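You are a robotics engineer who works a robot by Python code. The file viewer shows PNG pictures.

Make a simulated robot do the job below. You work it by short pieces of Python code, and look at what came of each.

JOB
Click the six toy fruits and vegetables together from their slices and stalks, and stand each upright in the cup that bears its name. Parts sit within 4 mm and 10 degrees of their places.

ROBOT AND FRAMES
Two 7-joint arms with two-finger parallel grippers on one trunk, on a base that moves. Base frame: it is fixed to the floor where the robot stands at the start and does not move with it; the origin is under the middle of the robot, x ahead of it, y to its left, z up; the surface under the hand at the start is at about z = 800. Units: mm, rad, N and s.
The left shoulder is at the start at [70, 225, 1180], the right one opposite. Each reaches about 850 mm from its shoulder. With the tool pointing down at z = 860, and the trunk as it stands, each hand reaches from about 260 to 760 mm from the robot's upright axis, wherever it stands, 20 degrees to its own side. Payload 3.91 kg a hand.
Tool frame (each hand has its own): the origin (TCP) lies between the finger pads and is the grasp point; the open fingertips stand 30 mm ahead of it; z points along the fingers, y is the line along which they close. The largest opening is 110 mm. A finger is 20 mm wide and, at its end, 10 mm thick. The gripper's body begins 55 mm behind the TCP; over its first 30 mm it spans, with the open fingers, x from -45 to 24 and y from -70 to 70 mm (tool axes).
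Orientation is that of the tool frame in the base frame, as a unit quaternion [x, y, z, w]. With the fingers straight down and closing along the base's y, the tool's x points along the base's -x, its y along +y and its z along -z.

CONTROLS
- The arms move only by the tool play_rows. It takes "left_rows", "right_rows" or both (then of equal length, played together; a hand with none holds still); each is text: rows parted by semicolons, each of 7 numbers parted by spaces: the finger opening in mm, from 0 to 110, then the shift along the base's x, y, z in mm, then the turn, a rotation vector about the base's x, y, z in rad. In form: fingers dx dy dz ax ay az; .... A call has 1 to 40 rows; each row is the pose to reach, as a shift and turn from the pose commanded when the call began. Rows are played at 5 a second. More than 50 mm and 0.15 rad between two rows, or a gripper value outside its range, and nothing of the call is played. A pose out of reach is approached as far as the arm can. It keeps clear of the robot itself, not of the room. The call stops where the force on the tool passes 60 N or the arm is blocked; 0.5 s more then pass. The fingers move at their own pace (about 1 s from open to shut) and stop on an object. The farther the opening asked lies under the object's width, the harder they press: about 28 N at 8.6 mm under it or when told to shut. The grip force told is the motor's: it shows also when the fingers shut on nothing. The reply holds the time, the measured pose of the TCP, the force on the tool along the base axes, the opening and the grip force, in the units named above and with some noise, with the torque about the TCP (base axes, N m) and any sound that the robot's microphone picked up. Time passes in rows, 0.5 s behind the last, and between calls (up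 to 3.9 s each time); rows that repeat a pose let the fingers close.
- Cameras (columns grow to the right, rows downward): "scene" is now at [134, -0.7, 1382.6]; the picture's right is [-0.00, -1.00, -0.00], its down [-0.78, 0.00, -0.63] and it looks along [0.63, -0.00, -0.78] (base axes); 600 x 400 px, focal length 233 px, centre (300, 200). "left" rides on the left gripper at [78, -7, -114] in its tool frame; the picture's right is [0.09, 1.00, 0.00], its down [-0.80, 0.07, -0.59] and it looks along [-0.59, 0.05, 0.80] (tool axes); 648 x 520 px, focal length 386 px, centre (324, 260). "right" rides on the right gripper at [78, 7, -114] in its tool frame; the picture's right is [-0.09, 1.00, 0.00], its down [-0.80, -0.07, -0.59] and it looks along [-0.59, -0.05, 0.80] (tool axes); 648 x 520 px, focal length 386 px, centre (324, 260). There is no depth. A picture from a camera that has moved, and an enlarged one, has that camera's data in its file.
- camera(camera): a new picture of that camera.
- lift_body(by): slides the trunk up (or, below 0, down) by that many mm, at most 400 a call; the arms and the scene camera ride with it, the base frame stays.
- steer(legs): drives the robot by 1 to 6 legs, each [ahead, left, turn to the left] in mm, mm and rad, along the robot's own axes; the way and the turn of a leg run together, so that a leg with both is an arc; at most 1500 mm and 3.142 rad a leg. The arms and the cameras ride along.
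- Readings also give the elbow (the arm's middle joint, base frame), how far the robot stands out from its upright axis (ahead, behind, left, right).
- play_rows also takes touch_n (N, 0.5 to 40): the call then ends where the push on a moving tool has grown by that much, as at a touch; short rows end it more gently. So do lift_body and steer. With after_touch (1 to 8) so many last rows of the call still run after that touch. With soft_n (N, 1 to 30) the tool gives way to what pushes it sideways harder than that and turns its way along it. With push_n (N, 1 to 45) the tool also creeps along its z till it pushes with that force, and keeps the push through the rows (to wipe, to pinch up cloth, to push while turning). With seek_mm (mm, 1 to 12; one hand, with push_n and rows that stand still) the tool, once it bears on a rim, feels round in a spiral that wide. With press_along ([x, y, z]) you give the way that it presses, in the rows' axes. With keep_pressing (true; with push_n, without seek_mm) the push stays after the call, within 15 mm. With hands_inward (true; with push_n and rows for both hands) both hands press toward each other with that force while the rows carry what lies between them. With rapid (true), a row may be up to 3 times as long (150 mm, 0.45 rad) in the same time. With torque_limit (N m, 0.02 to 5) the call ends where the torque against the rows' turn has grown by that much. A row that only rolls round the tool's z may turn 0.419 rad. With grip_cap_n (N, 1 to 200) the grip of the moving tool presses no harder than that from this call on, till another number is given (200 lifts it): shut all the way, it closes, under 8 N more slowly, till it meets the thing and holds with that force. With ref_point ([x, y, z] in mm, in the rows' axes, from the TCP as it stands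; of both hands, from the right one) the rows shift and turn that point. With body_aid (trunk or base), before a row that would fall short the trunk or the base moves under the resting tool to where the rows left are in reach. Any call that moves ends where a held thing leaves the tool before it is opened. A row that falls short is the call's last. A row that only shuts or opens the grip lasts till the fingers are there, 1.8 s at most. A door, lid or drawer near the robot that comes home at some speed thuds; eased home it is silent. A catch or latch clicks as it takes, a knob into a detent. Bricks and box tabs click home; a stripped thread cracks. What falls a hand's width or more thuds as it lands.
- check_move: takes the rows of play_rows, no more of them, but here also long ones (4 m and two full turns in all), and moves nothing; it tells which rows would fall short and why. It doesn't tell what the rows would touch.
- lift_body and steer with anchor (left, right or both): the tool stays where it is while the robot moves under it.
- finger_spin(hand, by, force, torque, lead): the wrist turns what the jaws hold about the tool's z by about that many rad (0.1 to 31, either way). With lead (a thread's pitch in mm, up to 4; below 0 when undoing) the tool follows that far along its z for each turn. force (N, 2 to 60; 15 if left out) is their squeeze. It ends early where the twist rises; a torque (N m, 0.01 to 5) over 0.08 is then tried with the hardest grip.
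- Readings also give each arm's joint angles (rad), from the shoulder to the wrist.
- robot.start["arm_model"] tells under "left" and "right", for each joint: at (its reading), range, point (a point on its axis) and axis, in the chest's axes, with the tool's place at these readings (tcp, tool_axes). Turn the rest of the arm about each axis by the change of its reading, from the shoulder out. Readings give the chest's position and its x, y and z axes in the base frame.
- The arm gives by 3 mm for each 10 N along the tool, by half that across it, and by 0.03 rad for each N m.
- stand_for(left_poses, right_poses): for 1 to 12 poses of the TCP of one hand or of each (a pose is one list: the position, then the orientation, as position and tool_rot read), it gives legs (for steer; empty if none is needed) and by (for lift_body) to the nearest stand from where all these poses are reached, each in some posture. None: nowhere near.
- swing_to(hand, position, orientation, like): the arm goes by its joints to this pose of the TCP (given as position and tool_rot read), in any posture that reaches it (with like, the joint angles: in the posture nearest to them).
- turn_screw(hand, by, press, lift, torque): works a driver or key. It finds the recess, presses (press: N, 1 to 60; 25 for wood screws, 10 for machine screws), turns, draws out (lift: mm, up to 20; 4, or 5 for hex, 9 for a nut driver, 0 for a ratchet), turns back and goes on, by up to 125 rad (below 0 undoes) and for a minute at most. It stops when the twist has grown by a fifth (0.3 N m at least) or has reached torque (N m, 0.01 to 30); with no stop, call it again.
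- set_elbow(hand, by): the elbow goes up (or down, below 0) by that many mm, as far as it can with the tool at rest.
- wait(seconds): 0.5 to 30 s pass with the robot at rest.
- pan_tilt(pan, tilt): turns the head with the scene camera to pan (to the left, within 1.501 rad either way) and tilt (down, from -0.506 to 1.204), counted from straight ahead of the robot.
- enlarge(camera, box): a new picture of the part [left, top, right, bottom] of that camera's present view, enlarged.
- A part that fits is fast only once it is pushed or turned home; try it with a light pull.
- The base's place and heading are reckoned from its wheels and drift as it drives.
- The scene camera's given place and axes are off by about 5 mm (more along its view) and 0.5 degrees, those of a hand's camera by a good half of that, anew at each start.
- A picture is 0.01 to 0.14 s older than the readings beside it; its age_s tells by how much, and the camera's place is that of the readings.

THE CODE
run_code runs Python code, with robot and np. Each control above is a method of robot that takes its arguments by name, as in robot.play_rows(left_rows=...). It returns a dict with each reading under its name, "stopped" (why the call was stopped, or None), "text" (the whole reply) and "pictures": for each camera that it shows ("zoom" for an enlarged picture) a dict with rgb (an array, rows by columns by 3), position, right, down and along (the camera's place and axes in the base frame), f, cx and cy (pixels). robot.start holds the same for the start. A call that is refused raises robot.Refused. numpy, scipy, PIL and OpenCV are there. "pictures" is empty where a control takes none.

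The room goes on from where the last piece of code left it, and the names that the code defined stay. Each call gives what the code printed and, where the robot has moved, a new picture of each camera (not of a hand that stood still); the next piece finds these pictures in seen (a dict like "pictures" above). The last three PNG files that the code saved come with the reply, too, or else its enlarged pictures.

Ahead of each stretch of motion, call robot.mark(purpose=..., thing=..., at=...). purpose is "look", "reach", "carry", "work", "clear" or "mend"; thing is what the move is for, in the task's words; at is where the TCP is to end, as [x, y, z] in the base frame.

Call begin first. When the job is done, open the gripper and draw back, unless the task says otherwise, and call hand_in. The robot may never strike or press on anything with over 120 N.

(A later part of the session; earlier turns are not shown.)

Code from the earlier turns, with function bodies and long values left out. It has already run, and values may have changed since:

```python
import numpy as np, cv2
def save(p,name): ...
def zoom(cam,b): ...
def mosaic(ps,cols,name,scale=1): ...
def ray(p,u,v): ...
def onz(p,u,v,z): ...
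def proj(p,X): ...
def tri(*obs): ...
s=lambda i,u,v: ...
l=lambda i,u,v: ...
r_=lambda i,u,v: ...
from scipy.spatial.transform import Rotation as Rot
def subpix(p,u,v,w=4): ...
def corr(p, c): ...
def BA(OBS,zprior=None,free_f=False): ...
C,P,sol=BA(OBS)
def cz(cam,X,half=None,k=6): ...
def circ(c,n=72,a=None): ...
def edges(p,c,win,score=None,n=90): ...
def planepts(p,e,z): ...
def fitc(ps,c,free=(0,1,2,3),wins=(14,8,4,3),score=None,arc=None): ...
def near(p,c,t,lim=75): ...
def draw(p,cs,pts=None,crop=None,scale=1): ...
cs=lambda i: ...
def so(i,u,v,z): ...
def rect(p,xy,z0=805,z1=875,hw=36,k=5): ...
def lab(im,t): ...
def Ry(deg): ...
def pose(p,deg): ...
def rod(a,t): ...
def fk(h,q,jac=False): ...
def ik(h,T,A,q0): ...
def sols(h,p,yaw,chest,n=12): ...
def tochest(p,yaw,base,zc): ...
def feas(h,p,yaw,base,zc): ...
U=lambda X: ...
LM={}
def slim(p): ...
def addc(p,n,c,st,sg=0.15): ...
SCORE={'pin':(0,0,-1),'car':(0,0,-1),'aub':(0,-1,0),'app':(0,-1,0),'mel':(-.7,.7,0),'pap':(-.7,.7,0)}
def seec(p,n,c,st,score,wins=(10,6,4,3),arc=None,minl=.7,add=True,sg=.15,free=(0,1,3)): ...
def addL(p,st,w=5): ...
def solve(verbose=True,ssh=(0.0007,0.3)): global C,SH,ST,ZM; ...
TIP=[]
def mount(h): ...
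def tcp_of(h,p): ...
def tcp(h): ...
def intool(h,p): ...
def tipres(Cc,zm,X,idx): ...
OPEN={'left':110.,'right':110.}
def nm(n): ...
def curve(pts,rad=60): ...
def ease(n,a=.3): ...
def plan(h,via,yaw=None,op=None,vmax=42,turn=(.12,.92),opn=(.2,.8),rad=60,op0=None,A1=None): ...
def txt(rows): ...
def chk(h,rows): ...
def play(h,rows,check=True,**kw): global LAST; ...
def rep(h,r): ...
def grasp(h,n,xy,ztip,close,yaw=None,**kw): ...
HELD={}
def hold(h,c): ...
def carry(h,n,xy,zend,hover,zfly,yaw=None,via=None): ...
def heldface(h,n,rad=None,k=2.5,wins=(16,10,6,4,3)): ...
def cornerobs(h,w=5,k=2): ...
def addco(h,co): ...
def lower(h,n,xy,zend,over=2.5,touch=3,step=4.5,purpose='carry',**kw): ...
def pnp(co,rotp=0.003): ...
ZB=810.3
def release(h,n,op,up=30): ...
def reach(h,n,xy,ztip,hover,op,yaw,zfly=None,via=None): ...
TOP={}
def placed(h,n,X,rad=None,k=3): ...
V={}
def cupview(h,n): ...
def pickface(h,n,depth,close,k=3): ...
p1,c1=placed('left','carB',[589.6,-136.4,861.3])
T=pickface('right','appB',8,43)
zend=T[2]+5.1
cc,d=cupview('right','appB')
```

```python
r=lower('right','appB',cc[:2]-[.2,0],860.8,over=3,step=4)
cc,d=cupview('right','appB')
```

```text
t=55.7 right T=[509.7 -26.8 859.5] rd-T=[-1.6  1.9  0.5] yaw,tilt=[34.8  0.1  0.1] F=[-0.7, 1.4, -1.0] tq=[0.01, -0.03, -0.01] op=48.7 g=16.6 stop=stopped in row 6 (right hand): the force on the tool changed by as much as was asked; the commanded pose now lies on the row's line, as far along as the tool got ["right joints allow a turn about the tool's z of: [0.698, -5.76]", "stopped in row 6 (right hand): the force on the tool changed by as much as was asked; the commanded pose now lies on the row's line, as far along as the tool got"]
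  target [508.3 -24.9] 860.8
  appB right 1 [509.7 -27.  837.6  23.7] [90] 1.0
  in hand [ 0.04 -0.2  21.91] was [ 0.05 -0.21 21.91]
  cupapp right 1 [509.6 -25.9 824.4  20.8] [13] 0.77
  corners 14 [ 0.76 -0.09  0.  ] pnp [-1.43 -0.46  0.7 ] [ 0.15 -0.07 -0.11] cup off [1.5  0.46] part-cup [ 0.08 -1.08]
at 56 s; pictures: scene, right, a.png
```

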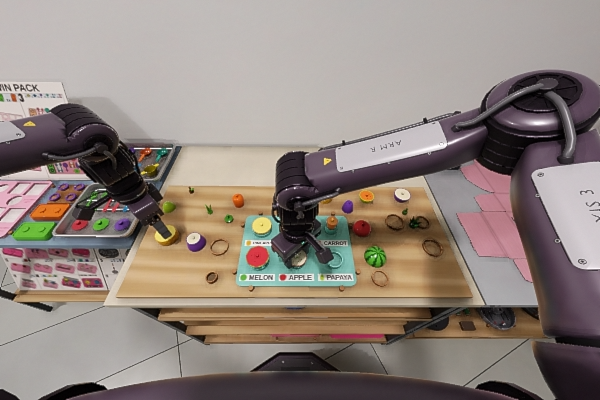

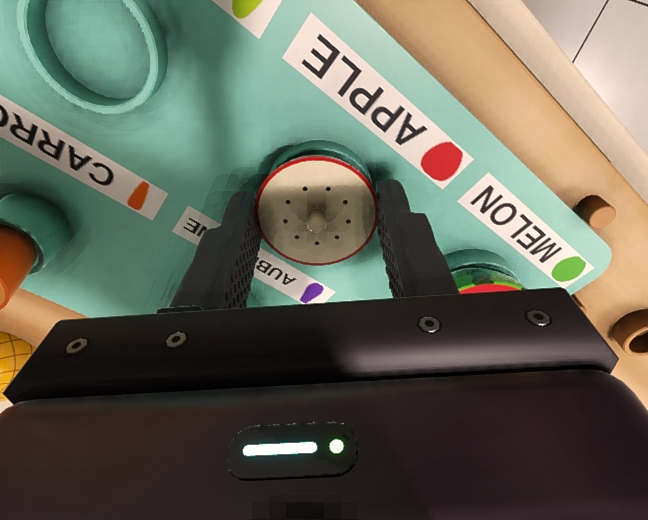

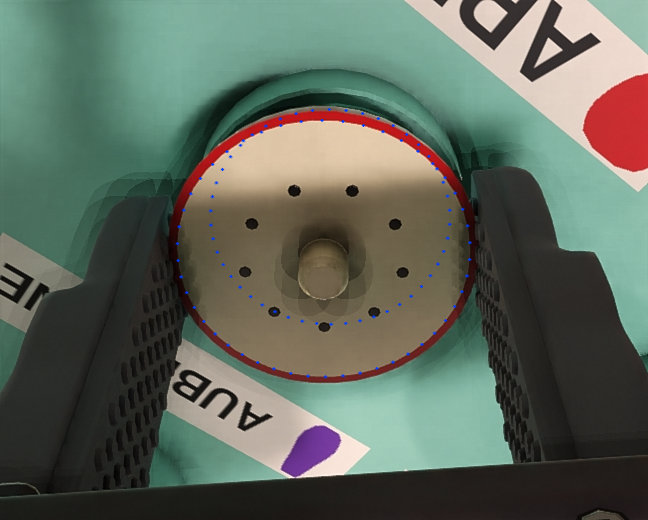

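```python
r=release('right','appB',64)
p1,c1=placed('right','appB',[508.2,-26.4,838.7])
r=reach('right','papB',LM['papB'][:2],828,42,62,65,zfly=930)
p=cz('right',LM['papB'][:3],k=3);c=seec(p,'papB',LM['papB'],1,SCORE['pap'],wins=(16,10,6,4,3));print(LM['papB'].round(1))
mosaic([draw(p1,[c1]),draw(p,[c])],2,'a.png',.7)
```

```text
t=57.4 right T=[508.5 -27.2 891. ] rd-T=[ 2.   3.3 -0.9] yaw,tilt=[34.7  0.2  0.1] F=[-1.0, 0.1, 0.4] tq=[-0.02, 0.0, 0.02] op=63.6 g=0.1 stop=None ["right joints allow a turn about the tool's z of: [0.524, -5.76]"]
  appB right 1 [507.6 -27.4 838.7  23.7] [90] 1.0
  corners 16 [-0.7  -0.27  0.  ] -> world [508.3 -27.2 838.7] cup [508.1 -26.4]
t=60.1 right T=[ 685.1 -268.1  899. ] rd-T=[-1.   0.2 -0.6] yaw,tilt=[65.1 -0.2  0.4] F=[-0.1, -1.0, -0.3] tq=[0.02, 0.01, 0.01] op=62.1 g=0.0 stop=None ["right joints allow a turn about the tool's z of: [2.094, -4.189]"]
  target [ 683.5 -270.2  900. ] 12
  papB right 1 [ 684.6 -269.4  835.8   20.9] [90] 1.0
[ 683.5 -270.2  835.8   20.7]
at 60 s; pictures: scene, right, a.png
```

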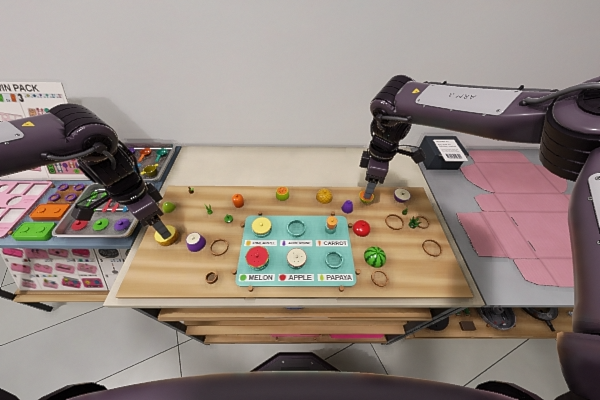

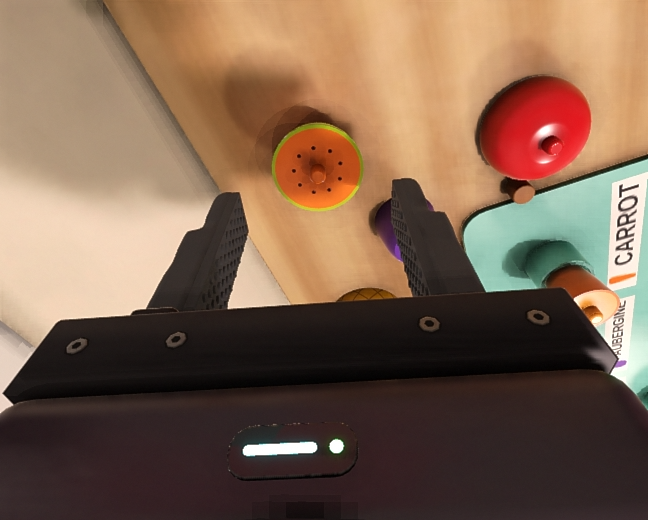

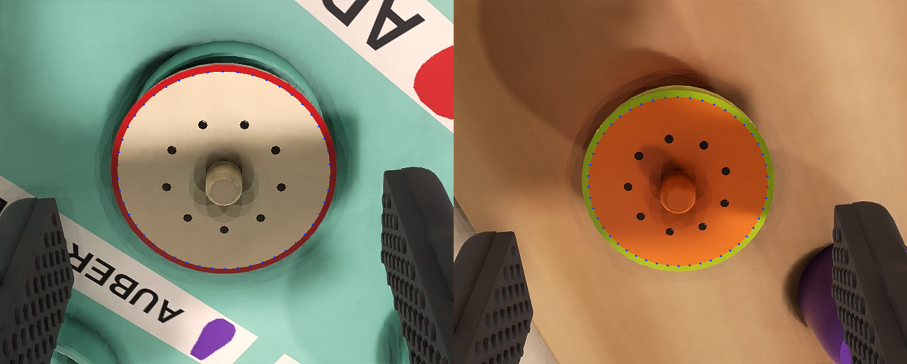

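```python
V['appT1']=cz('right',np.array([581,-227,825.]),k=4)
T=pickface('right','papB',8,38)
zend=T[2]+5.1
r=carry('right','papB',LM['cuppap'][:2],zend,22,938,yaw=40)
cc,d=cupview('right','papB')
if np.linalg.norm(cc[:2]-LM['cuppap'][:2]-d[:2])<1.2:
    r=lower('right','papB',(cc[:2]+LM['cuppap'][:2]+d[:2])/2,zend,over=3,step=4)
    cc,d=cupview('right','papB')
```

```text
papB right 1 [ 684.6 -269.4  835.8   20.9] [90] 1.0
t=62.1 right T=[ 683.8 -270.5  859. ] rd-T=[-0.   0.7 -1. ] yaw,tilt=[65.1  0.2 -0.3] F=[-0.8, -0.7, -0.3] tq=[0.01, 0.0, -0.03] op=42.4 g=14.1 stop=None ["right joints allow a turn about the tool's z of: [2.094, -4.189]"]
  target [ 684.6 -269.4  857.8]
  papB right 1 [ 684.3 -270.1  835.8   21.1] [90] 1.0
  held [-0.79 -0.28 23.15]
t=64.8 right T=[ 496.1 -124.   884.6] rd-T=[-2.   0.1  0.4] yaw,tilt=[40.2 -0.1 -0.2] F=[-0.9, -0.5, -0.2] tq=[0.02, 0.0, 0.01] op=42.4 g=14.4 stop=None ["right joints allow a turn about the tool's z of: [0.873, -5.411]"]
  target [ 494.  -123.6  886.1] 12
  papB right 1 [ 497.  -123.8  861.5   21.1] [90] 1.0
  in hand [-0.85 -0.31 23.15] was [-0.79 -0.28 23.15]
  cuppap right 1 [ 497.1 -121.7  826.4   19.5] [38] 0.95
  corners 15 [1.99 1.43 0.  ] pnp [-2.43 -1.34 -0.09] [ 0.02 -0.06 -0.17] cup off [2.3  1.59] part-cup [-0.1  -2.12]
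t=66.8 right T=[ 494.2 -122.7  862.3] rd-T=[-0.9  1.7 -0.1] yaw,tilt=[39.7 -0.1  0.3] F=[-0.1, 0.6, 0.7] tq=[-0.01, 0.02, 0.01] op=42.4 g=13.5 stop=stopped in row 6 (right hand): the force on the tool changed by as much as was asked; the commanded pose now lies on the row's line, as far along as the tool got ["right joints allow a turn about the tool's z of: [0.873, -5.411]", "stopped in row 6 (right hand): the force on the tool changed by as much as was asked; the commanded pose now lies on the row's line, as far along as the tool got"]
  target [ 496.1 -122.1] 864.0951805060378
  papB right 1 [ 495.1 -122.3  839.1   21.1] [90] 1.0
  in hand [-0.85 -0.28 23.15] was [-0.79 -0.28 23.15]
  cuppap right 1 [ 495.4 -123.1  826.4   19.5] [23] 0.87
  corners 12 [0.3  0.11 0.  ] pnp [-0.4  -0.02  0.62] [-0.08  0.05 -0.07] cup off [0.59 0.15] part-cup [-0.25  0.87]
at 67 s; pictures: scene, right, a.png
```

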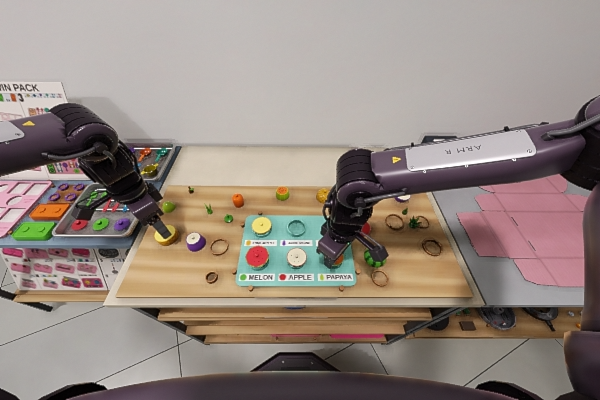

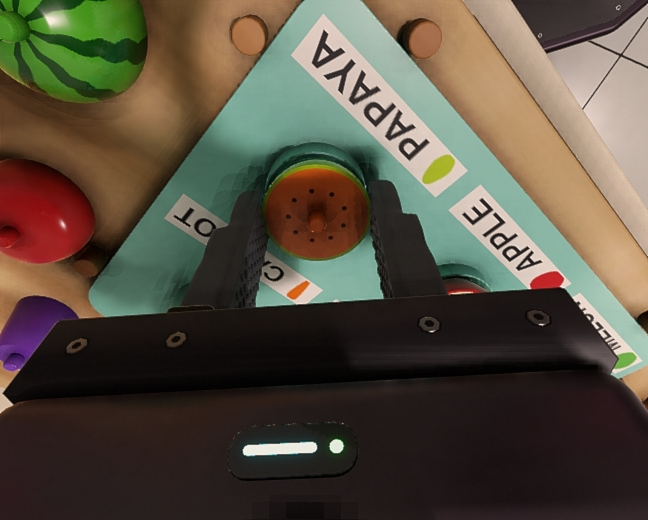

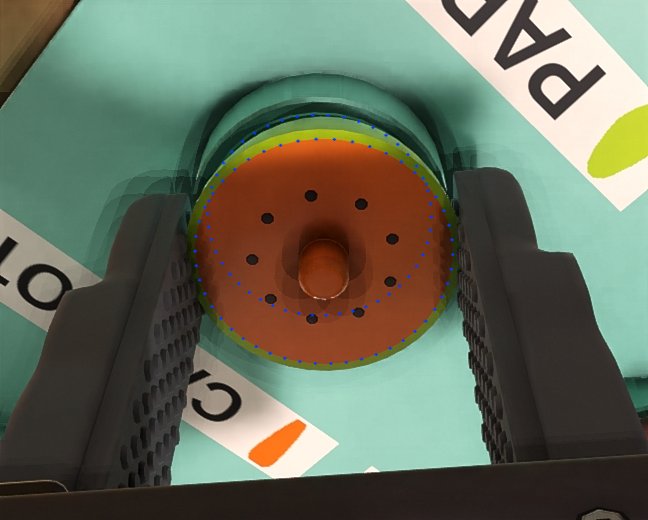

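```python
r=release('right','papB',58)
p1,c1=placed('right','papB',[494.8,-123.3,840.9])
r=reach('right','aubB',LM['aubB'][:2],830.3,42,66,20,zfly=925)
p=cz('right',LM['aubB'][:3],k=3);c=seec(p,'aubB',LM['aubB'],1,SCORE['aub'],wins=(16,10,6,4,3));print(LM['aubB'].round(1))
V['melS1']=cz('right',np.array([618,-376,820.]),k=6);V['pinS1']=cz('right',np.array([572,-382,825.]),k=4)
mosaic([draw(p1,[c1]),draw(p,[c]),V['melS1'],V['pinS1']],2,'a.png',.9)
```

```text
t=68.4 right T=[ 492.3 -121.1  892.6] rd-T=[ 1.4 -0.8 -0. ] yaw,tilt=[39.7 -0.1  0.2] F=[0.7, -0.2, 0.1] tq=[-0.02, -0.02, -0.01] op=57.9 g=0.1 stop=None ["right joints allow a turn about the tool's z of: [0.873, -5.411]"]
  papB right 1 [ 493.5 -121.3  840.9   20.9] [90] 1.0
  corners 16 [-0.54  1.8   0.  ] -> world [ 494.  -123.1  840.9] cup [ 494.8 -123.3]
t=71.9 right T=[ 673.9 -382.7  902.8] rd-T=[0.7 0.4 1. ] yaw,tilt=[20.3 -0.1  0. ] F=[0.4, 0.2, -0.2] tq=[0.01, -0.01, 0.0] op=65.7 g=0.1 stop=None ["right joints allow a turn about the tool's z of: [1.571, -4.712]"]
  target [ 673.3 -383.5  902.3] 12
  aubB right 1 [ 673.8 -384.8  838.3   23.3] [90] 1.0
[ 673.3 -383.5  838.3   23.4]
at 72 s; pictures: scene, right, a.png
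```

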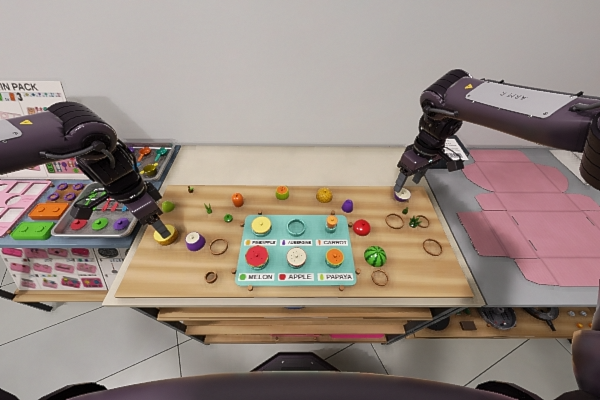

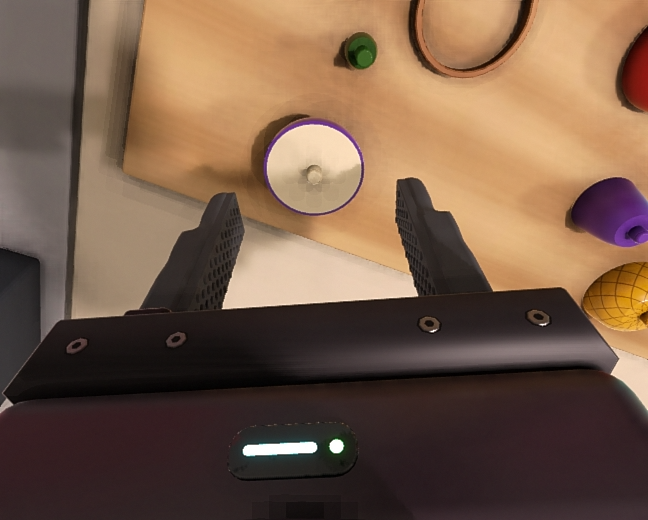

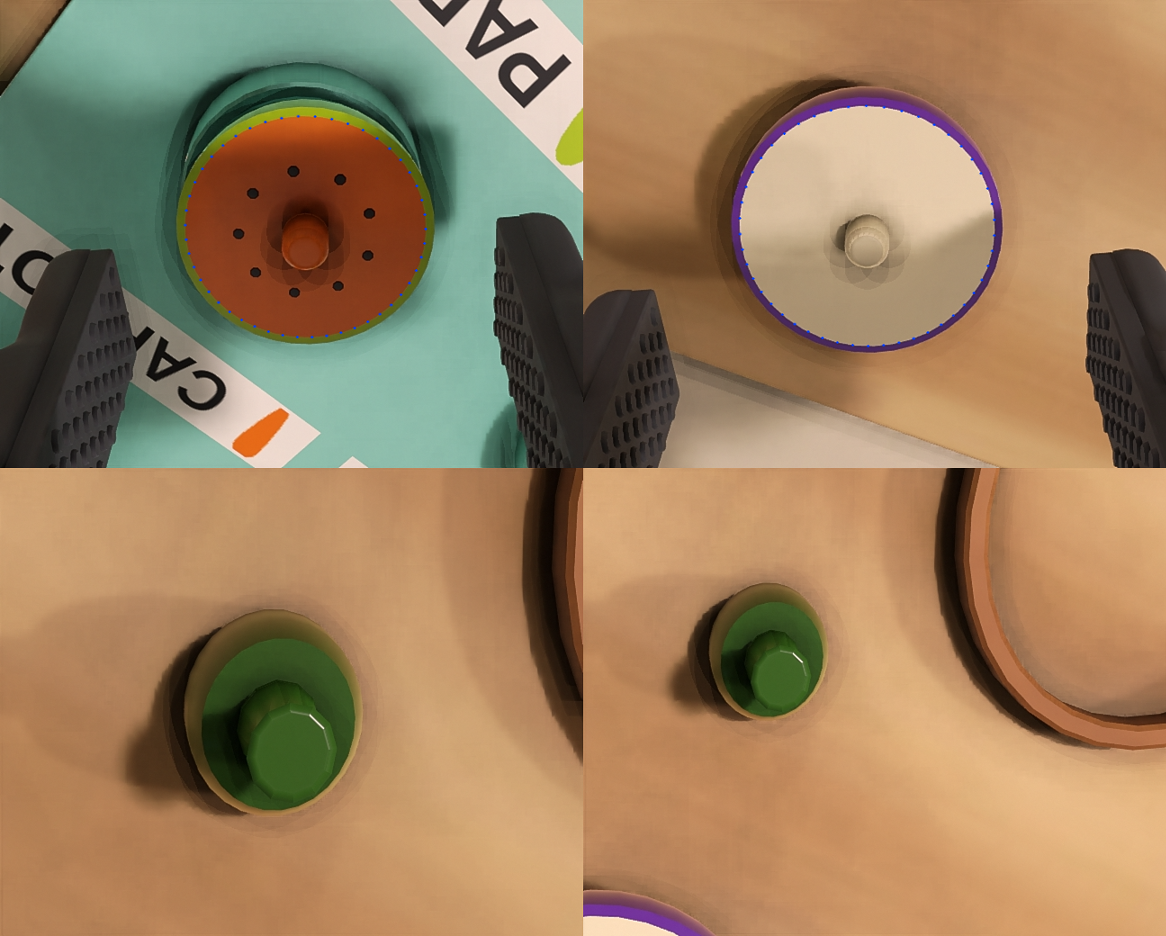

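```python
T=pickface('right','aubB',8,42.5)
zend=T[2]+5.1
r=carry('right','aubB',LM['cupaub'][:2],zend,24,948,yaw=35)
cc,d=cupview('right','aubB')
if np.linalg.norm(cc[:2]-LM['cupaub'][:2]-d[:2])<1.2:
    r=lower('right','aubB',(cc[:2]+LM['cupaub'][:2]+d[:2])/2,zend,over=3,step=4)
    cc,d=cupview('right','aubB')
```

```text
aubB right 1 [ 673.8 -384.8  838.3   23.3] [90] 1.0
t=74.1 right T=[ 674.  -386.3  859.1] rd-T=[-0.2  1.   1.3] yaw,tilt=[19.8  0.1  0. ] F=[0.5, 0.2, 0.7] tq=[-0.01, 0.0, -0.03] op=47.4 g=16.3 stop=None ["right joints allow a turn about the tool's z of: [1.571, -4.712]"]
  target [ 673.8 -384.8  860.3]
  aubB right 1 [ 673.7 -386.4  838.3   23.1] [87] 1.0
  held [ 0.34 -0.08 20.78]
t=78.4 right T=[604.1 -38.9 890.9] rd-T=[-0.3 -0.8 -2.7] yaw,tilt=[35.1  0.  -0.1] F=[-0.5, -0.6, 0.5] tq=[0.01, 0.0, 0.01] op=47.4 g=16.7 stop=None ["right joints allow a turn about the tool's z of: [0.873, -5.585]"]
  target [603.3 -39.2 888.2] 16
  aubB right 1 [603.8 -39.2 870.1  23.1] [88] 1.0
  in hand [ 0.35 -0.06 20.78] was [ 0.34 -0.08 20.78]
  cupaub right 1 [604.1 -37.2 828.3  23.3] [38] 0.92
  corners 8 [1.03 3.05 0.  ] pnp [-0.65 -1.52 -2.3 ] [-0.07  0.03 -0.15] cup off [1.1  2.27] part-cup [-0.31 -1.93]
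t=80.6 right T=[603.6 -37.  865.7] rd-T=[ 1.  -0.1 -0.4] yaw,tilt=[35.   0.1 -0.3] F=[-0.8, -2.0, 0.5] tq=[-0.09, 0.01, -0.05] op=47.4 g=17.0 stop=stopped in row 8 (right hand): the force on the tool changed by as much as was asked; the commanded pose now lies on the row's line, as far along as the tool got ["right joints allow a turn about the tool's z of: [0.873, -5.585]", "stopped in row 8 (right hand): the force on the tool changed by as much as was asked; the commanded pose now lies on the row's line, as far along as the tool got"]
  target [604.3 -36.6] 864.1523759257784
  aubB right 1 [603.3 -37.4 844.9  23.1] [88] 1.0
  in hand [ 0.35 -0.08 20.78] was [ 0.34 -0.08 20.78]
  cupaub right 1 [603.5 -37.9 828.3  23.3] [36] 0.86
  corners 8 [0.43 1.41 0.  ] pnp [-0.49 -0.79  0.03] [-0.14  0.07 -0.21] cup off [0.47 1.56] part-cup [-0.21  0.55]
at 81 s; pictures: scene, right, a.png
```

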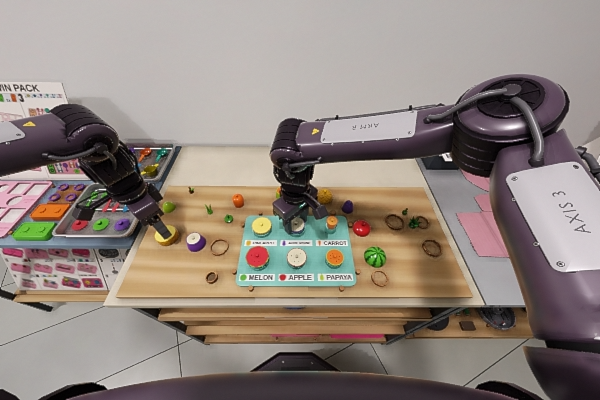

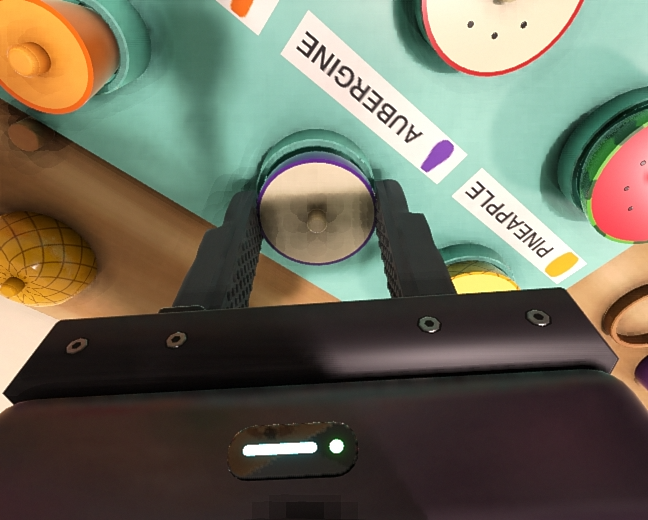

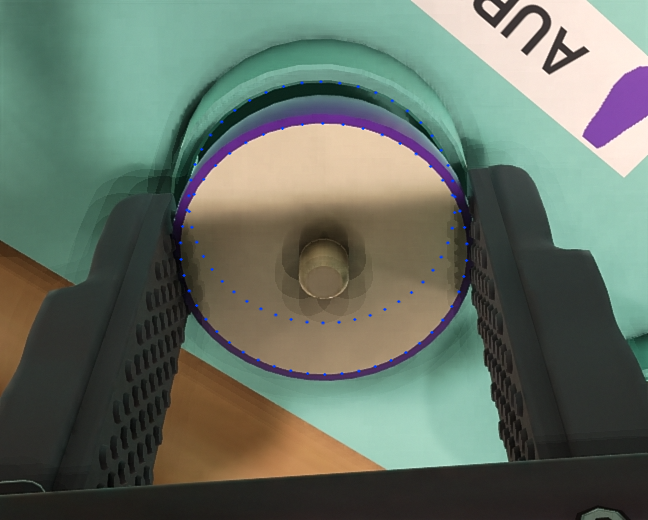

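```python
r=release('right','aubB',63)
p1,c1=placed('right','aubB',[603,-39.5,843.4])
LM['melT']=np.array([491.6,-236.5,ZB,29.4]);LM['appT']=np.array([581,-226.7,ZB,25.1]);LM['aubT']=np.array([659.4,-206.7,ZB,18.4]);LM['pinT']=np.array([714.7,-145.1,ZB,26.9])
r=reach('right','melT',LM['melT'][:2],812,45,76,35,zfly=930)
import time;t0=time.time();sol=solve(ssh=(0.002,0.8));print(time.time()-t0)
def basearc(h,n,c,k=3,wins=(14,8,5,3),lim=78,free=(0,1,3),p=None):
    p=p or cz(h,np.array(c[:3]),k=k);c,i=fitc([p],c,free=free,wins=wins,arc=lambda p,c,t:near(p,c,t,lim));print('  base',n,c.round(2),i['n'],i['inl']);return p,c
p,c=basearc('right','melT',LM['melT'])
for n in LM:
    if n[0]!='L': print(n,LM[n].round(1))
mosaic([draw(p1,[c1]),draw(p,[c])],2,'a.png')
```

```text
t=82.3 right T=[604.1 -36.1 897. ] rd-T=[ 0.9 -0.   0.3] yaw,tilt=[35.  -0.   0.1] F=[1.3, 0.5, -0.3] tq=[0.0, 0.01, 0.0] op=63.5 g=0.2 stop=None ["right joints allow a turn about the tool's z of: [0.873, -5.585]"]
  aubB right 1 [605.3 -37.8 843.4  23.4] [90] 1.0
  corners 8 [1.71 0.83 0.  ] -> world [603.6 -38.6 843.4] cup [603.  -39.5]
t=84.7 right T=[ 491.2 -238.   885.7] rd-T=[ 0.2  2.2 -0.1] yaw,tilt=[35.1 -0.2 -0.3] F=[0.1, -0.2, -0.3] tq=[-0.04, 0.02, 0.0] op=75.6 g=0.0 stop=None ["right joints allow a turn about the tool's z of: [1.047, -5.061]"]
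  target [ 491.6 -236.5  887. ] 10
cost 100.1 1300 zm 815.79 +- 0.44 st [-0.965   0.6399 -0.0027]
scene [ 0.12  0.59 -0.45] [ 2.47 -3.4  -2.6 ] sd [0.1  0.11 0.1 ] [1.  0.9 0.9]
left [ 0.05 -0.11 -0.13] [ 1.35 -2.09  4.78] sd [0.08 0.07 0.06] [0.3 0.3 0.4]
right [-0.    0.14  0.03] [ 2.12 -0.01 -2.06] sd [0.08 0.06 0.06] [0.3 0.3 0.4]
8.736739158630371
  base melT [ 492.25 -237.89  810.3    29.44] [37] 1.0
cuppin [616.6  57.5 826.8  25. ]
cupaub [603.2 -39.4 828.8  23.3]
cupcar [ 589.8 -136.3  836.8   12.7]
cupmel [521.8  70.7 826.9  24.9]
cupapp [508.3 -26.2 824.8  20.8]
cuppap [ 494.9 -123.1  826.8   19.5]
pinB [516.4 313.4 834.5  25.5]
carB [492.5 187.4 856.9  13.6]
aubM [597.3 238.3 840.5  17. ]
melB [698.9 262.7 838.2  27.9]
pinM [627.3 318.7 834.1  25.6]
appB [ 448.7 -344.4  834.3   23.6]
aubB [ 674.  -384.1  838.2   23.4]
papB [ 683.7 -270.3  836.5   20.8]
papM [740.5 -12.1 834.3  16.8]
melT [ 491.6 -236.5  810.3   29.4]
appT [ 581.  -226.7  810.3   25.1]
aubT [ 659.4 -206.7  810.3   18.4]
pinT [ 714.7 -145.1  810.3   26.9]
at 85 s; pictures: scene, right, a.png
```

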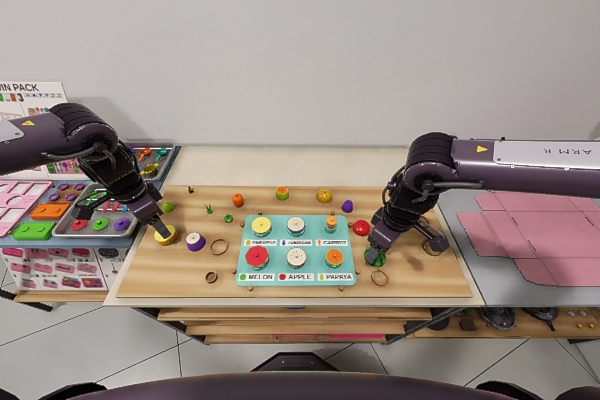

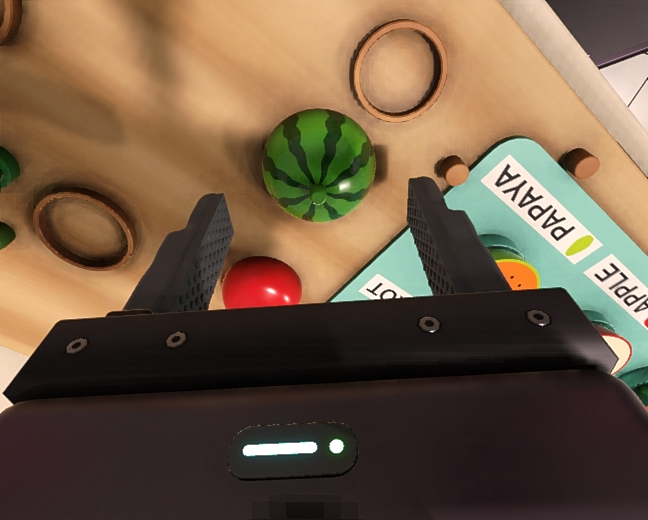

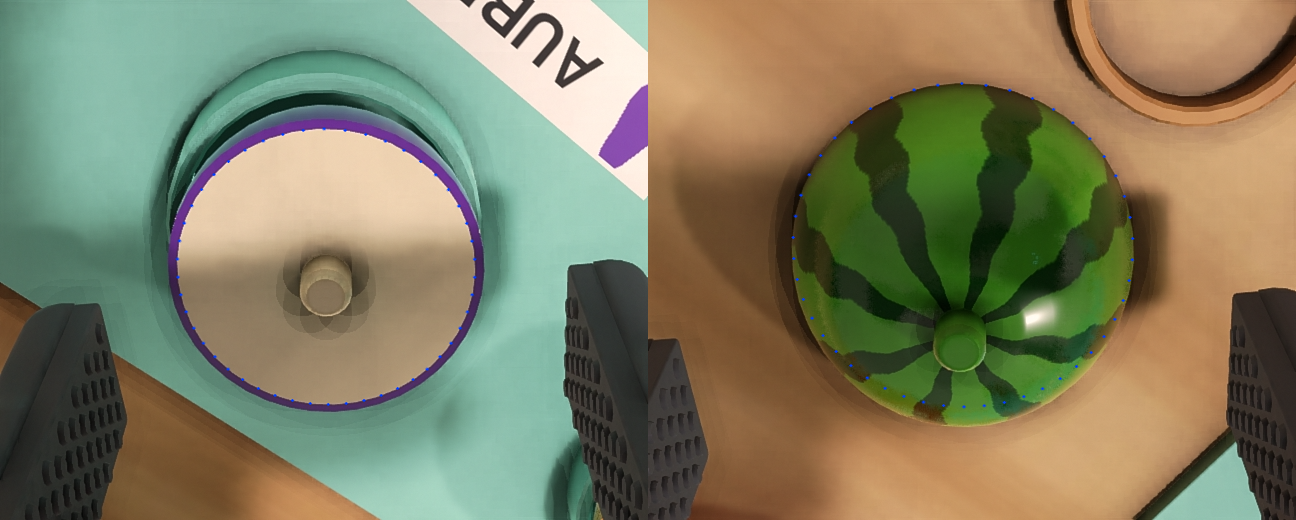

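```python
ZB=810.7
for n in ['melT','appT','aubT','pinT']: LM[n][2]=ZB
full=corr(seen['right'],C['right']);T,A=tcp('right')
for nme,u,v,z in [('dowel',455,172,826),('ring',399,71,816),('ring2',84,230,816)]:
    X=onz(full,u,v,z);print(nme,X.round(1),A.inv().apply(X-np.r_[c[:2],0])[:2].round(1))
co=cornerobs('right');print(pnp(co),len(co))
# finger profile from the picture: outer edge points on the plane tool x=+10
q=corr(intool('right',TIP[3][2]),C['right'])
for u,v in [(299,84),(345,78),(385,76),(420,88),(450,120),(490,180),(520,228),(540,238),(615,243),(645,275)]:
    o,d=ray(q,u,v);X=o+d*(10-o[0])/d[0];print((X-[0,55,0]).round(1))
```

```text
dowel [ 455.6 -182.9  826. ] [-0.9 60.5]
ring [ 434.  -230.6  816. ] [44.2 34. ]
ring2 [ 589.7 -335.2  816. ] [ -23.2 -141.1]
(array([-2.80923385e-01,  1.21232157e+00, -2.43611603e-01,  7.73122015e-04,
        4.65226527e-04,  7.97404527e-05]), np.float64(0.6061607869667646)) 8
[10.   0.2 30.2]
[10.   4.  30.6]
[10.   7.1 30.4]
[10.   9.  27.7]
[10.   9.4 21.7]
[10.   9.  11.6]
[10.   8.6  4.4]
[10.   9.4  2.8]
[10.  13.9  1.3]
[10.  14.1 -3.1]
at 85 s; pictures: 967_zoom.png, 969_zoom.png, 971_zoom.png
```

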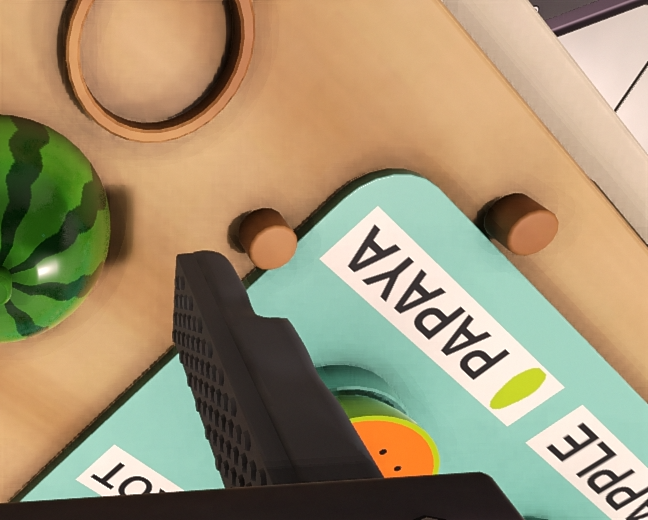

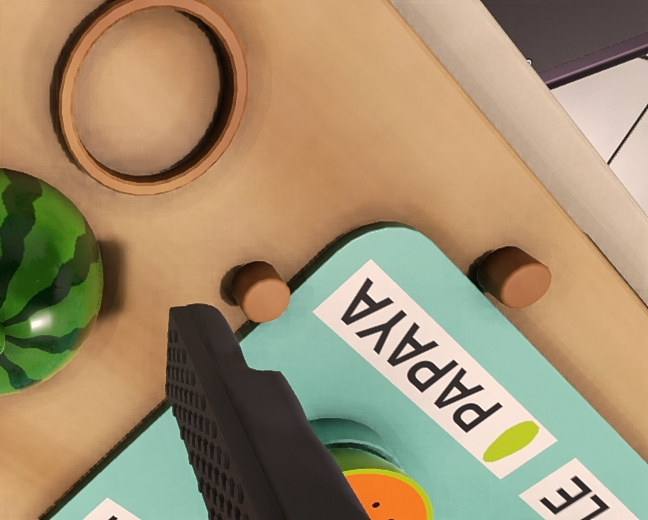

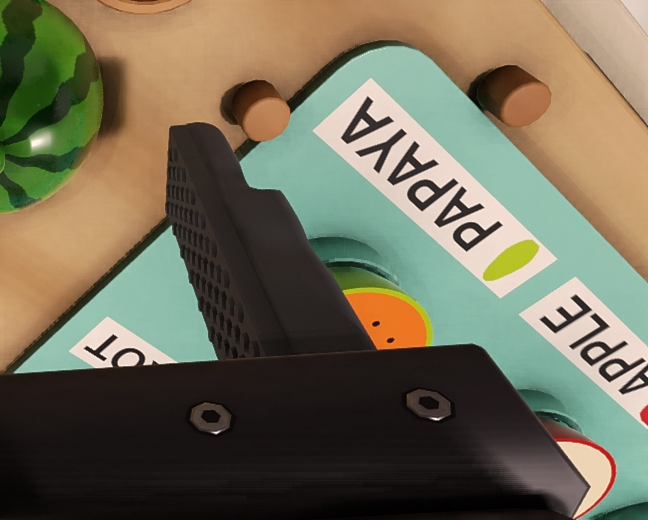

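```python
def zfix(h):
    """camera-derived minus best z of the hand, from label corners if seen"""
    co=cornerobs(h)
    if len(co)<4: return np.zeros(3),co
    x,e=pnp(co);return -x[:3],co
def heldbase(h,n,rad,k=2.5,X=None,wins=(12,8,5,3),lim=68):
    T,A=tcp(h);X=T+A.apply(HELD[h]) if X is None else X
    p,c=basearc(h,n,np.r_[X,rad],k=k,wins=wins,lim=lim);o=A.inv().apply(c[:3]-T);print('  in hand',o.round(2));return p,c,o
r=grasp('right','melT',c[:2],812.5,49)
p,c,o=heldbase('right','melT',29.4,X=np.r_[c[:2],ZB]);HELD['right']=o
mosaic([draw(p,[c])],1,'a.png')
```

```text
t=86.5 right T=[ 491.2 -237.9  843.1] rd-T=[ 1.   1.4 -1.2] yaw,tilt=[35.1  0.1 -0. ] F=[0.6, 0.1, 0.1] tq=[-0.04, 0.03, -0.01] op=57.2 g=24.2 stop=None ["right joints allow a turn about the tool's z of: [1.047, -5.061]"]
  target [ 492.3 -237.9  842.5]
  base melT [ 492.13 -237.42  810.7    29.67] [33] 0.94
  in hand [-1.08 -0.2  32.36]
at 87 s; pictures: scene, right, a.png
```

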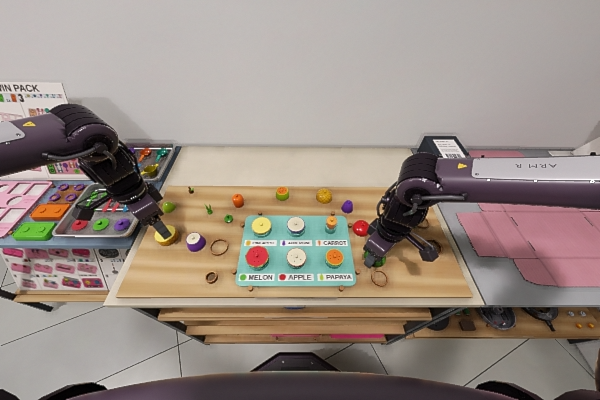

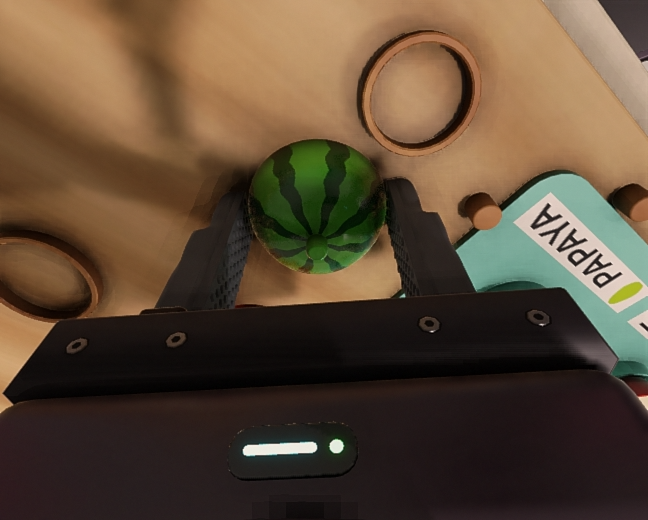

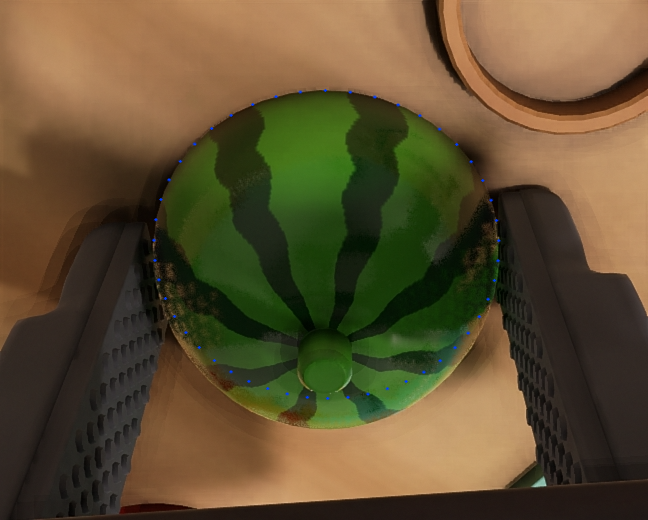

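```python
p,c=basearc('right','melT',np.r_[c[:3],29.35],wins=(5,3),lim=68,free=(0,1,2),p=p);hold('right',c);print(HELD['right'])
for n in TOP: TOP[n]=TOP[n]+[.2,.15,.4,0]
def over(h,n,below,rad,k=2.5,wins=(12,8,5,3),lim=68,blim=60,bscore=None,save=True):
    """held part's base circle and the lower part's face, in this picture's own frame"""
    T,A=tcp(h);X=T+A.apply(HELD[h]);co=cornerobs(h);x,e=pnp(co) if len(co)>3 else (np.zeros(6),0)
    d=np.median([q[3] for q in co],axis=0) if co else np.zeros(3)
    p=cz(h,X-[0,0,6],k=k)
    p,c=basearc(h,n,np.r_[X,rad],wins=wins,lim=lim,free=(0,1),p=p);o=A.inv().apply(c[:3]-T)
    p,c3=basearc(h,n,c,wins=(3,),lim=lim,free=(0,1,2),p=p)
    b0=TOP[below]-np.r_[x[:3],0] if len(co)>3 else TOP[below]+np.r_[d,0]
    b=seec(p,below,b0,1,bscore or SCORE[below[:3]],wins=(10,6,4,3),arc=lambda p,c,t:near(p,c,t,blim),add=False,free=(0,1))
    print('  in hand',o.round(2),'was',HELD[h].round(2),'| corners',len(co),d.round(2),'pnp',x[:3].round(2),'| lower vs predicted',(b-b0)[:2].round(2),'| held-lower',(c-b)[:3].round(2))
    if save: mosaic([draw(p,[c,b])],1,'a.png',1.3)
    return p,c,b,b0,o
r=carry('right','melT',TOP['melB'][:2],TOP['melB'][2]+HELD['right'][2],20,925,yaw=50)
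p,c,b,b0,o=over('right','melT','melB',29.35)
```

```text
base melT [ 491.37 -237.82  812.31   29.35] [33] 0.94
[-0.21620569 -0.09392093 30.75336807]
t=89.6 right T=[522.9  71.7 893.4] rd-T=[-0.1  0.6 -0.9] yaw,tilt=[49.8  0.3  0.4] F=[0.6, 0.0, -0.7] tq=[0.04, -0.01, 0.02] op=57.2 g=24.6 stop=None ["right joints allow a turn about the tool's z of: [0.873, -2.618]"]
  target [521.5  71.  894.2] 14
  base melT [522.9   71.91 862.62  29.35] [34] 0.97
  base melT [523.18  72.16 861.37  29.35] [34] 1.0
  melB right 1 [523.4  72.4 840.8  27.9] [30] 1.0
  in hand [-0.12 -0.1  30.75] was [-0.22 -0.09 30.75] | corners 10 [0.85 0.72 0.  ] pnp [ 1.93 -6.34  2.6 ] | lower vs predicted [ 3.59 -5.07] | held-lower [-0.45 -0.51 21.82]
at 90 s; pictures: scene, right, a.png
```

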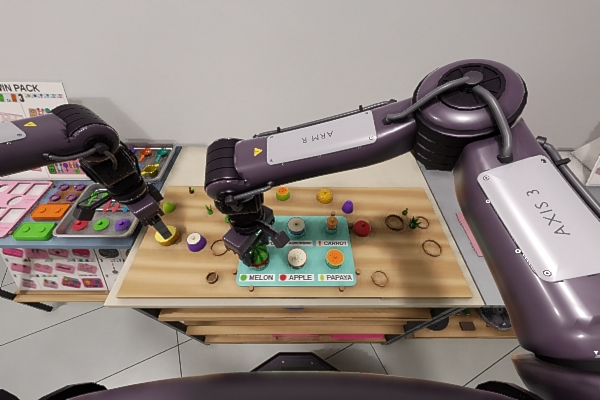

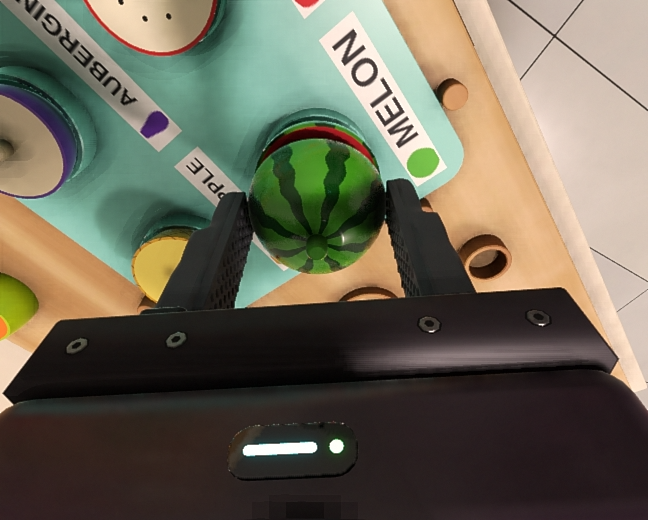

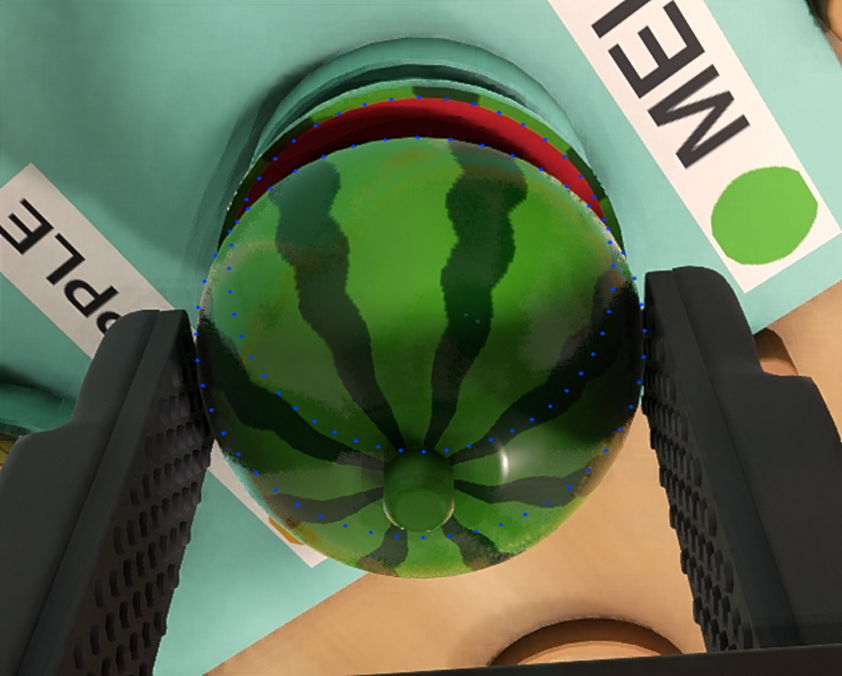

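```python
def goodco(h):
    co=cornerobs(h)
    if len(co)<3: return []
    D=np.array([q[3] for q in co]);best=max(range(len(co)),key=lambda i:((np.linalg.norm(D-D[i],axis=1)<.9)&(np.linalg.norm(D,axis=1)<5)).sum())
    m=np.median(D[np.linalg.norm(D-D[best],axis=1)<.9],axis=0)
    return [q for q in co if np.linalg.norm(q[3]-m)<.9]
def locate(h):
    """function that turns a corrected picture into one with the pose found from the labels, and the hand's true pose"""
    co=goodco(h);T,A=tcp(h)
    x=pnp(co,.002)[0] if len(co)>=3 else np.zeros(6);Rr=Rot.from_rotvec(x[3:])
    def fix(p):
        q=dict(p);q['position']=p['position']+x[:3]
        for k in ['right','down','along']: q[k]=Rr.apply(p[k])
        return q
    o=corr(robot.camera(camera=h)['pictures'][h],C[h])['position']
    T2=o+x[:3]+Rr.apply(T-o);print('  located by',len(co),'corners: true-given',(T2-T).round(2),'true',T2.round(1))
    return fix,T2,Rr*A
def over(h,n,below,rad,k=2.5,wins=(12,8,5,3),lim=68,blim=60,bscore=None,save=True,bwins=(10,6,4,3)):
    fix,T,A=locate(h);X=T+A.apply(HELD[h]);p=fix(cz(h,X-[0,0,6],k=k))
    p,c=basearc(h,n,np.r_[X,rad],wins=wins,lim=lim,free=(0,1),p=p);o=A.inv().apply(c[:3]-T)
    b0=TOP[below]
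    b=seec(p,below,b0,1,bscore or SCORE[below[:3]],wins=bwins,arc=lambda p,c,t:near(p,c,t,blim),add=False,free=(0,1))
    print('  in hand',o.round(2),'was',HELD[h].round(2),'| lower vs predicted',(b-b0)[:2].round(2),'| held-lower',(c-b)[:3].round(2))
    if save: mosaic([draw(p,[c,b])],1,'a.png',1.3)
    return p,c,b,b0,o
HELD['right']=np.array([-.45,-.1,31.4])
p,c,b,b0,o=over('right','melT','melB',29.35)
```

```text
located by 6 corners: true-given [-0.82 -0.71 -0.45] true [522.1  71.  892.9]
  base melT [522.25  71.33 861.53  29.35] [34] 0.97
  melB right 1 [521.9  71.1 843.4  27.9] [30] 1.0
  in hand [-0.33 -0.16 31.4 ] was [-0.45 -0.1  31.4 ] | lower vs predicted [ 0.2  -0.05] | held-lower [ 0.35  0.23 18.13]
at 90 s; pictures: a.png
```

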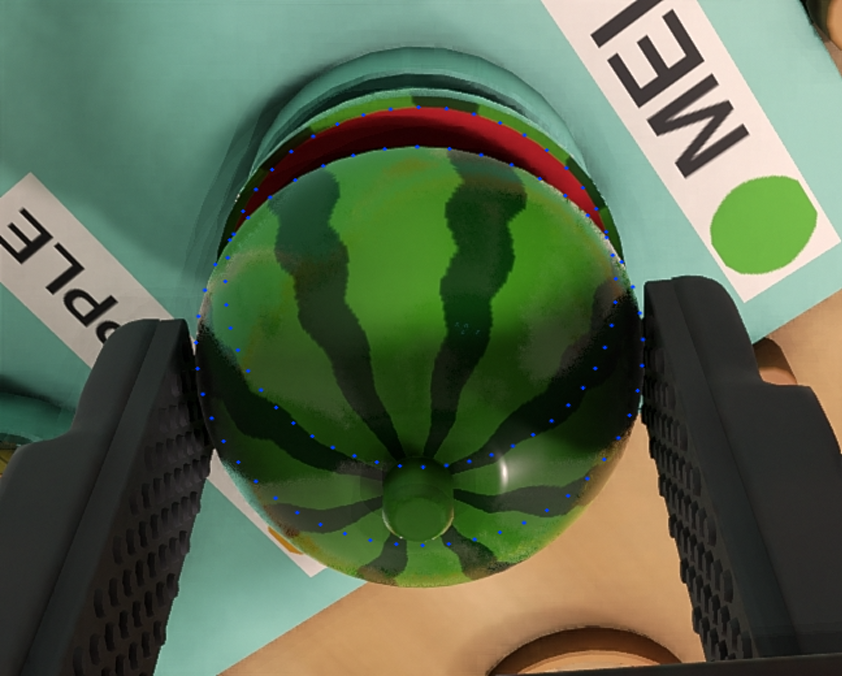

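```python
def settle(h,n,dxy,gap,touch=4,beyond=2,slow=2.0):
    T,A=tcp(h);zs=[];z=0
    while z<gap+beyond-1e-6:
        z=min(gap+beyond,z+(4.5 if gap-z>11 else slow));zs.append(z)
    rows=[np.r_[OPEN[h],np.array(dxy)*min(1,(i+1)/2),-z,0,0,0] for i,z in enumerate(zs)]
    robot.mark(purpose='work',thing=nm(n),at=[float(T[0]+dxy[0]),float(T[1]+dxy[1]),float(T[2]-gap)])
    return play(h,rows,touch_n=touch)
def gapnow(h,below):
    fix,T,A=locate(h);X=T+A.apply(HELD[h]);print('  held-lower',(X-TOP[below][:3]).round(2));return X-TOP[below][:3]
def side(X,name='b.png',k=6,h=None):
    p=cz('scene',np.array(X,float),k=k);im=draw(p,[],crop=(np.array(X,float),260),scale=4);ims=[im]
    if h: ims.append(cz(h,np.array(X,float),k=2.5)['rgb'])
    mosaic(ims,2,name)
HELD['right']=o
r=settle('right','melT',(b-c)[:2],(c-b)[2])
g=gapnow('right','melB');side(TOP['melB'][:3],h='right')
```

```text
t=92.0 right T=[522.8  71.4 877.2] rd-T=[ 1.4  1.2 -0.6] yaw,tilt=[49.9  0.3  0.3] F=[0.2, 0.2, 0.0] tq=[0.02, 0.01, -0.01] op=57.2 g=23.9 stop=stopped in row 8 (right hand): the force on the tool changed by as much as was asked; the commanded pose now lies on the row's line, as far along as the tool got ["right joints allow a turn about the tool's z of: [0.873, -2.443]", 'heard: snap', "stopped in row 8 (right hand): the force on the tool changed by as much as was asked; the commanded pose now lies on the row's line, as far along as the tool got"]
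  located by 7 corners: true-given [-0.31 -0.74 -1.62] true [522.5  70.7 875.5]
  held-lower [ 1.02 -0.1   0.74]
at 92 s; pictures: scene, right, b.png
```

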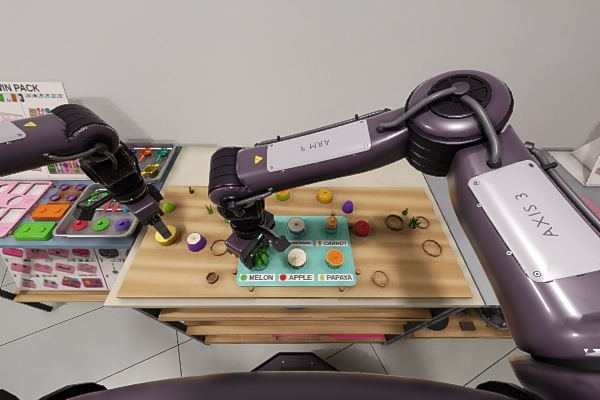

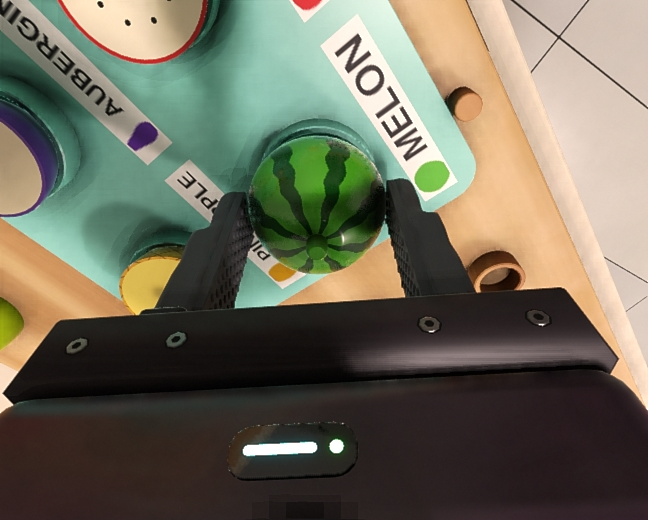

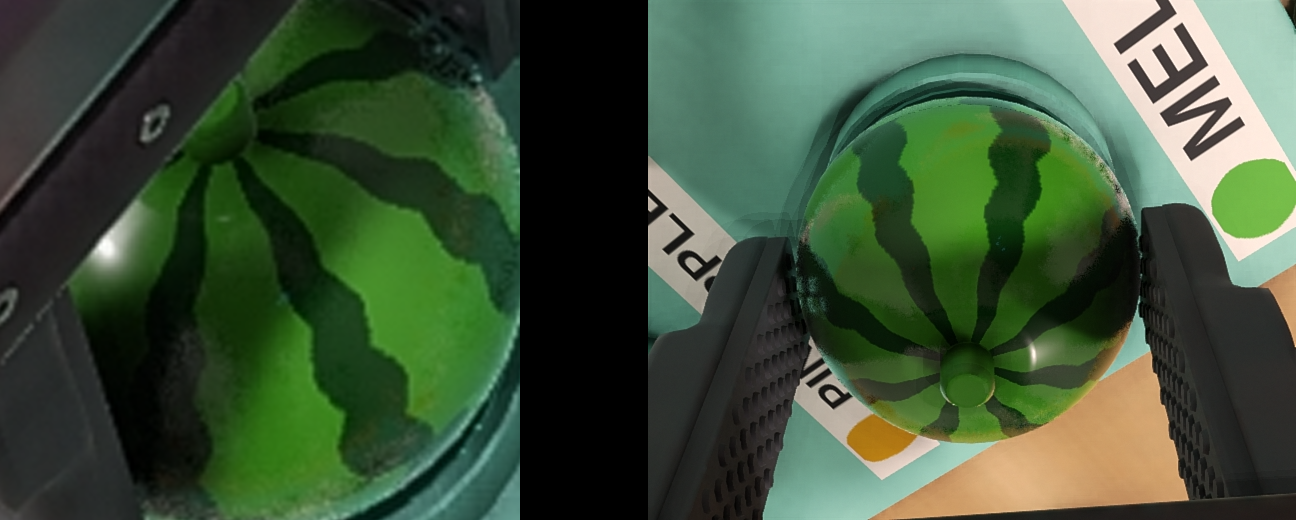

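```python
def pull(h,n,up=7,X=None):
    T,A=tcp(h);robot.mark(purpose='work',thing=nm(n),at=[float(T[0]),float(T[1]),float(T[2]+up)])
    r=play(h,[[OPEN[h],0,0,up/2,0,0,0],[OPEN[h],0,0,up,0,0,0]]);T,A=tcp(h);side(T+A.apply(HELD[h]),h=h);return r
r=pull('right','melT')
```

```text
t=92.7 right T=[521.9  71.9 881.5] rd-T=[-0.   0.5  1.2] yaw,tilt=[50.   0.3  0.4] F=[0.1, -0.1, -0.8] tq=[-0.01, -0.01, -0.01] op=57.2 g=24.4 stop=None ["right joints allow a turn about the tool's z of: [0.873, -2.443]"]
at 93 s; pictures: scene, right, b.png
```

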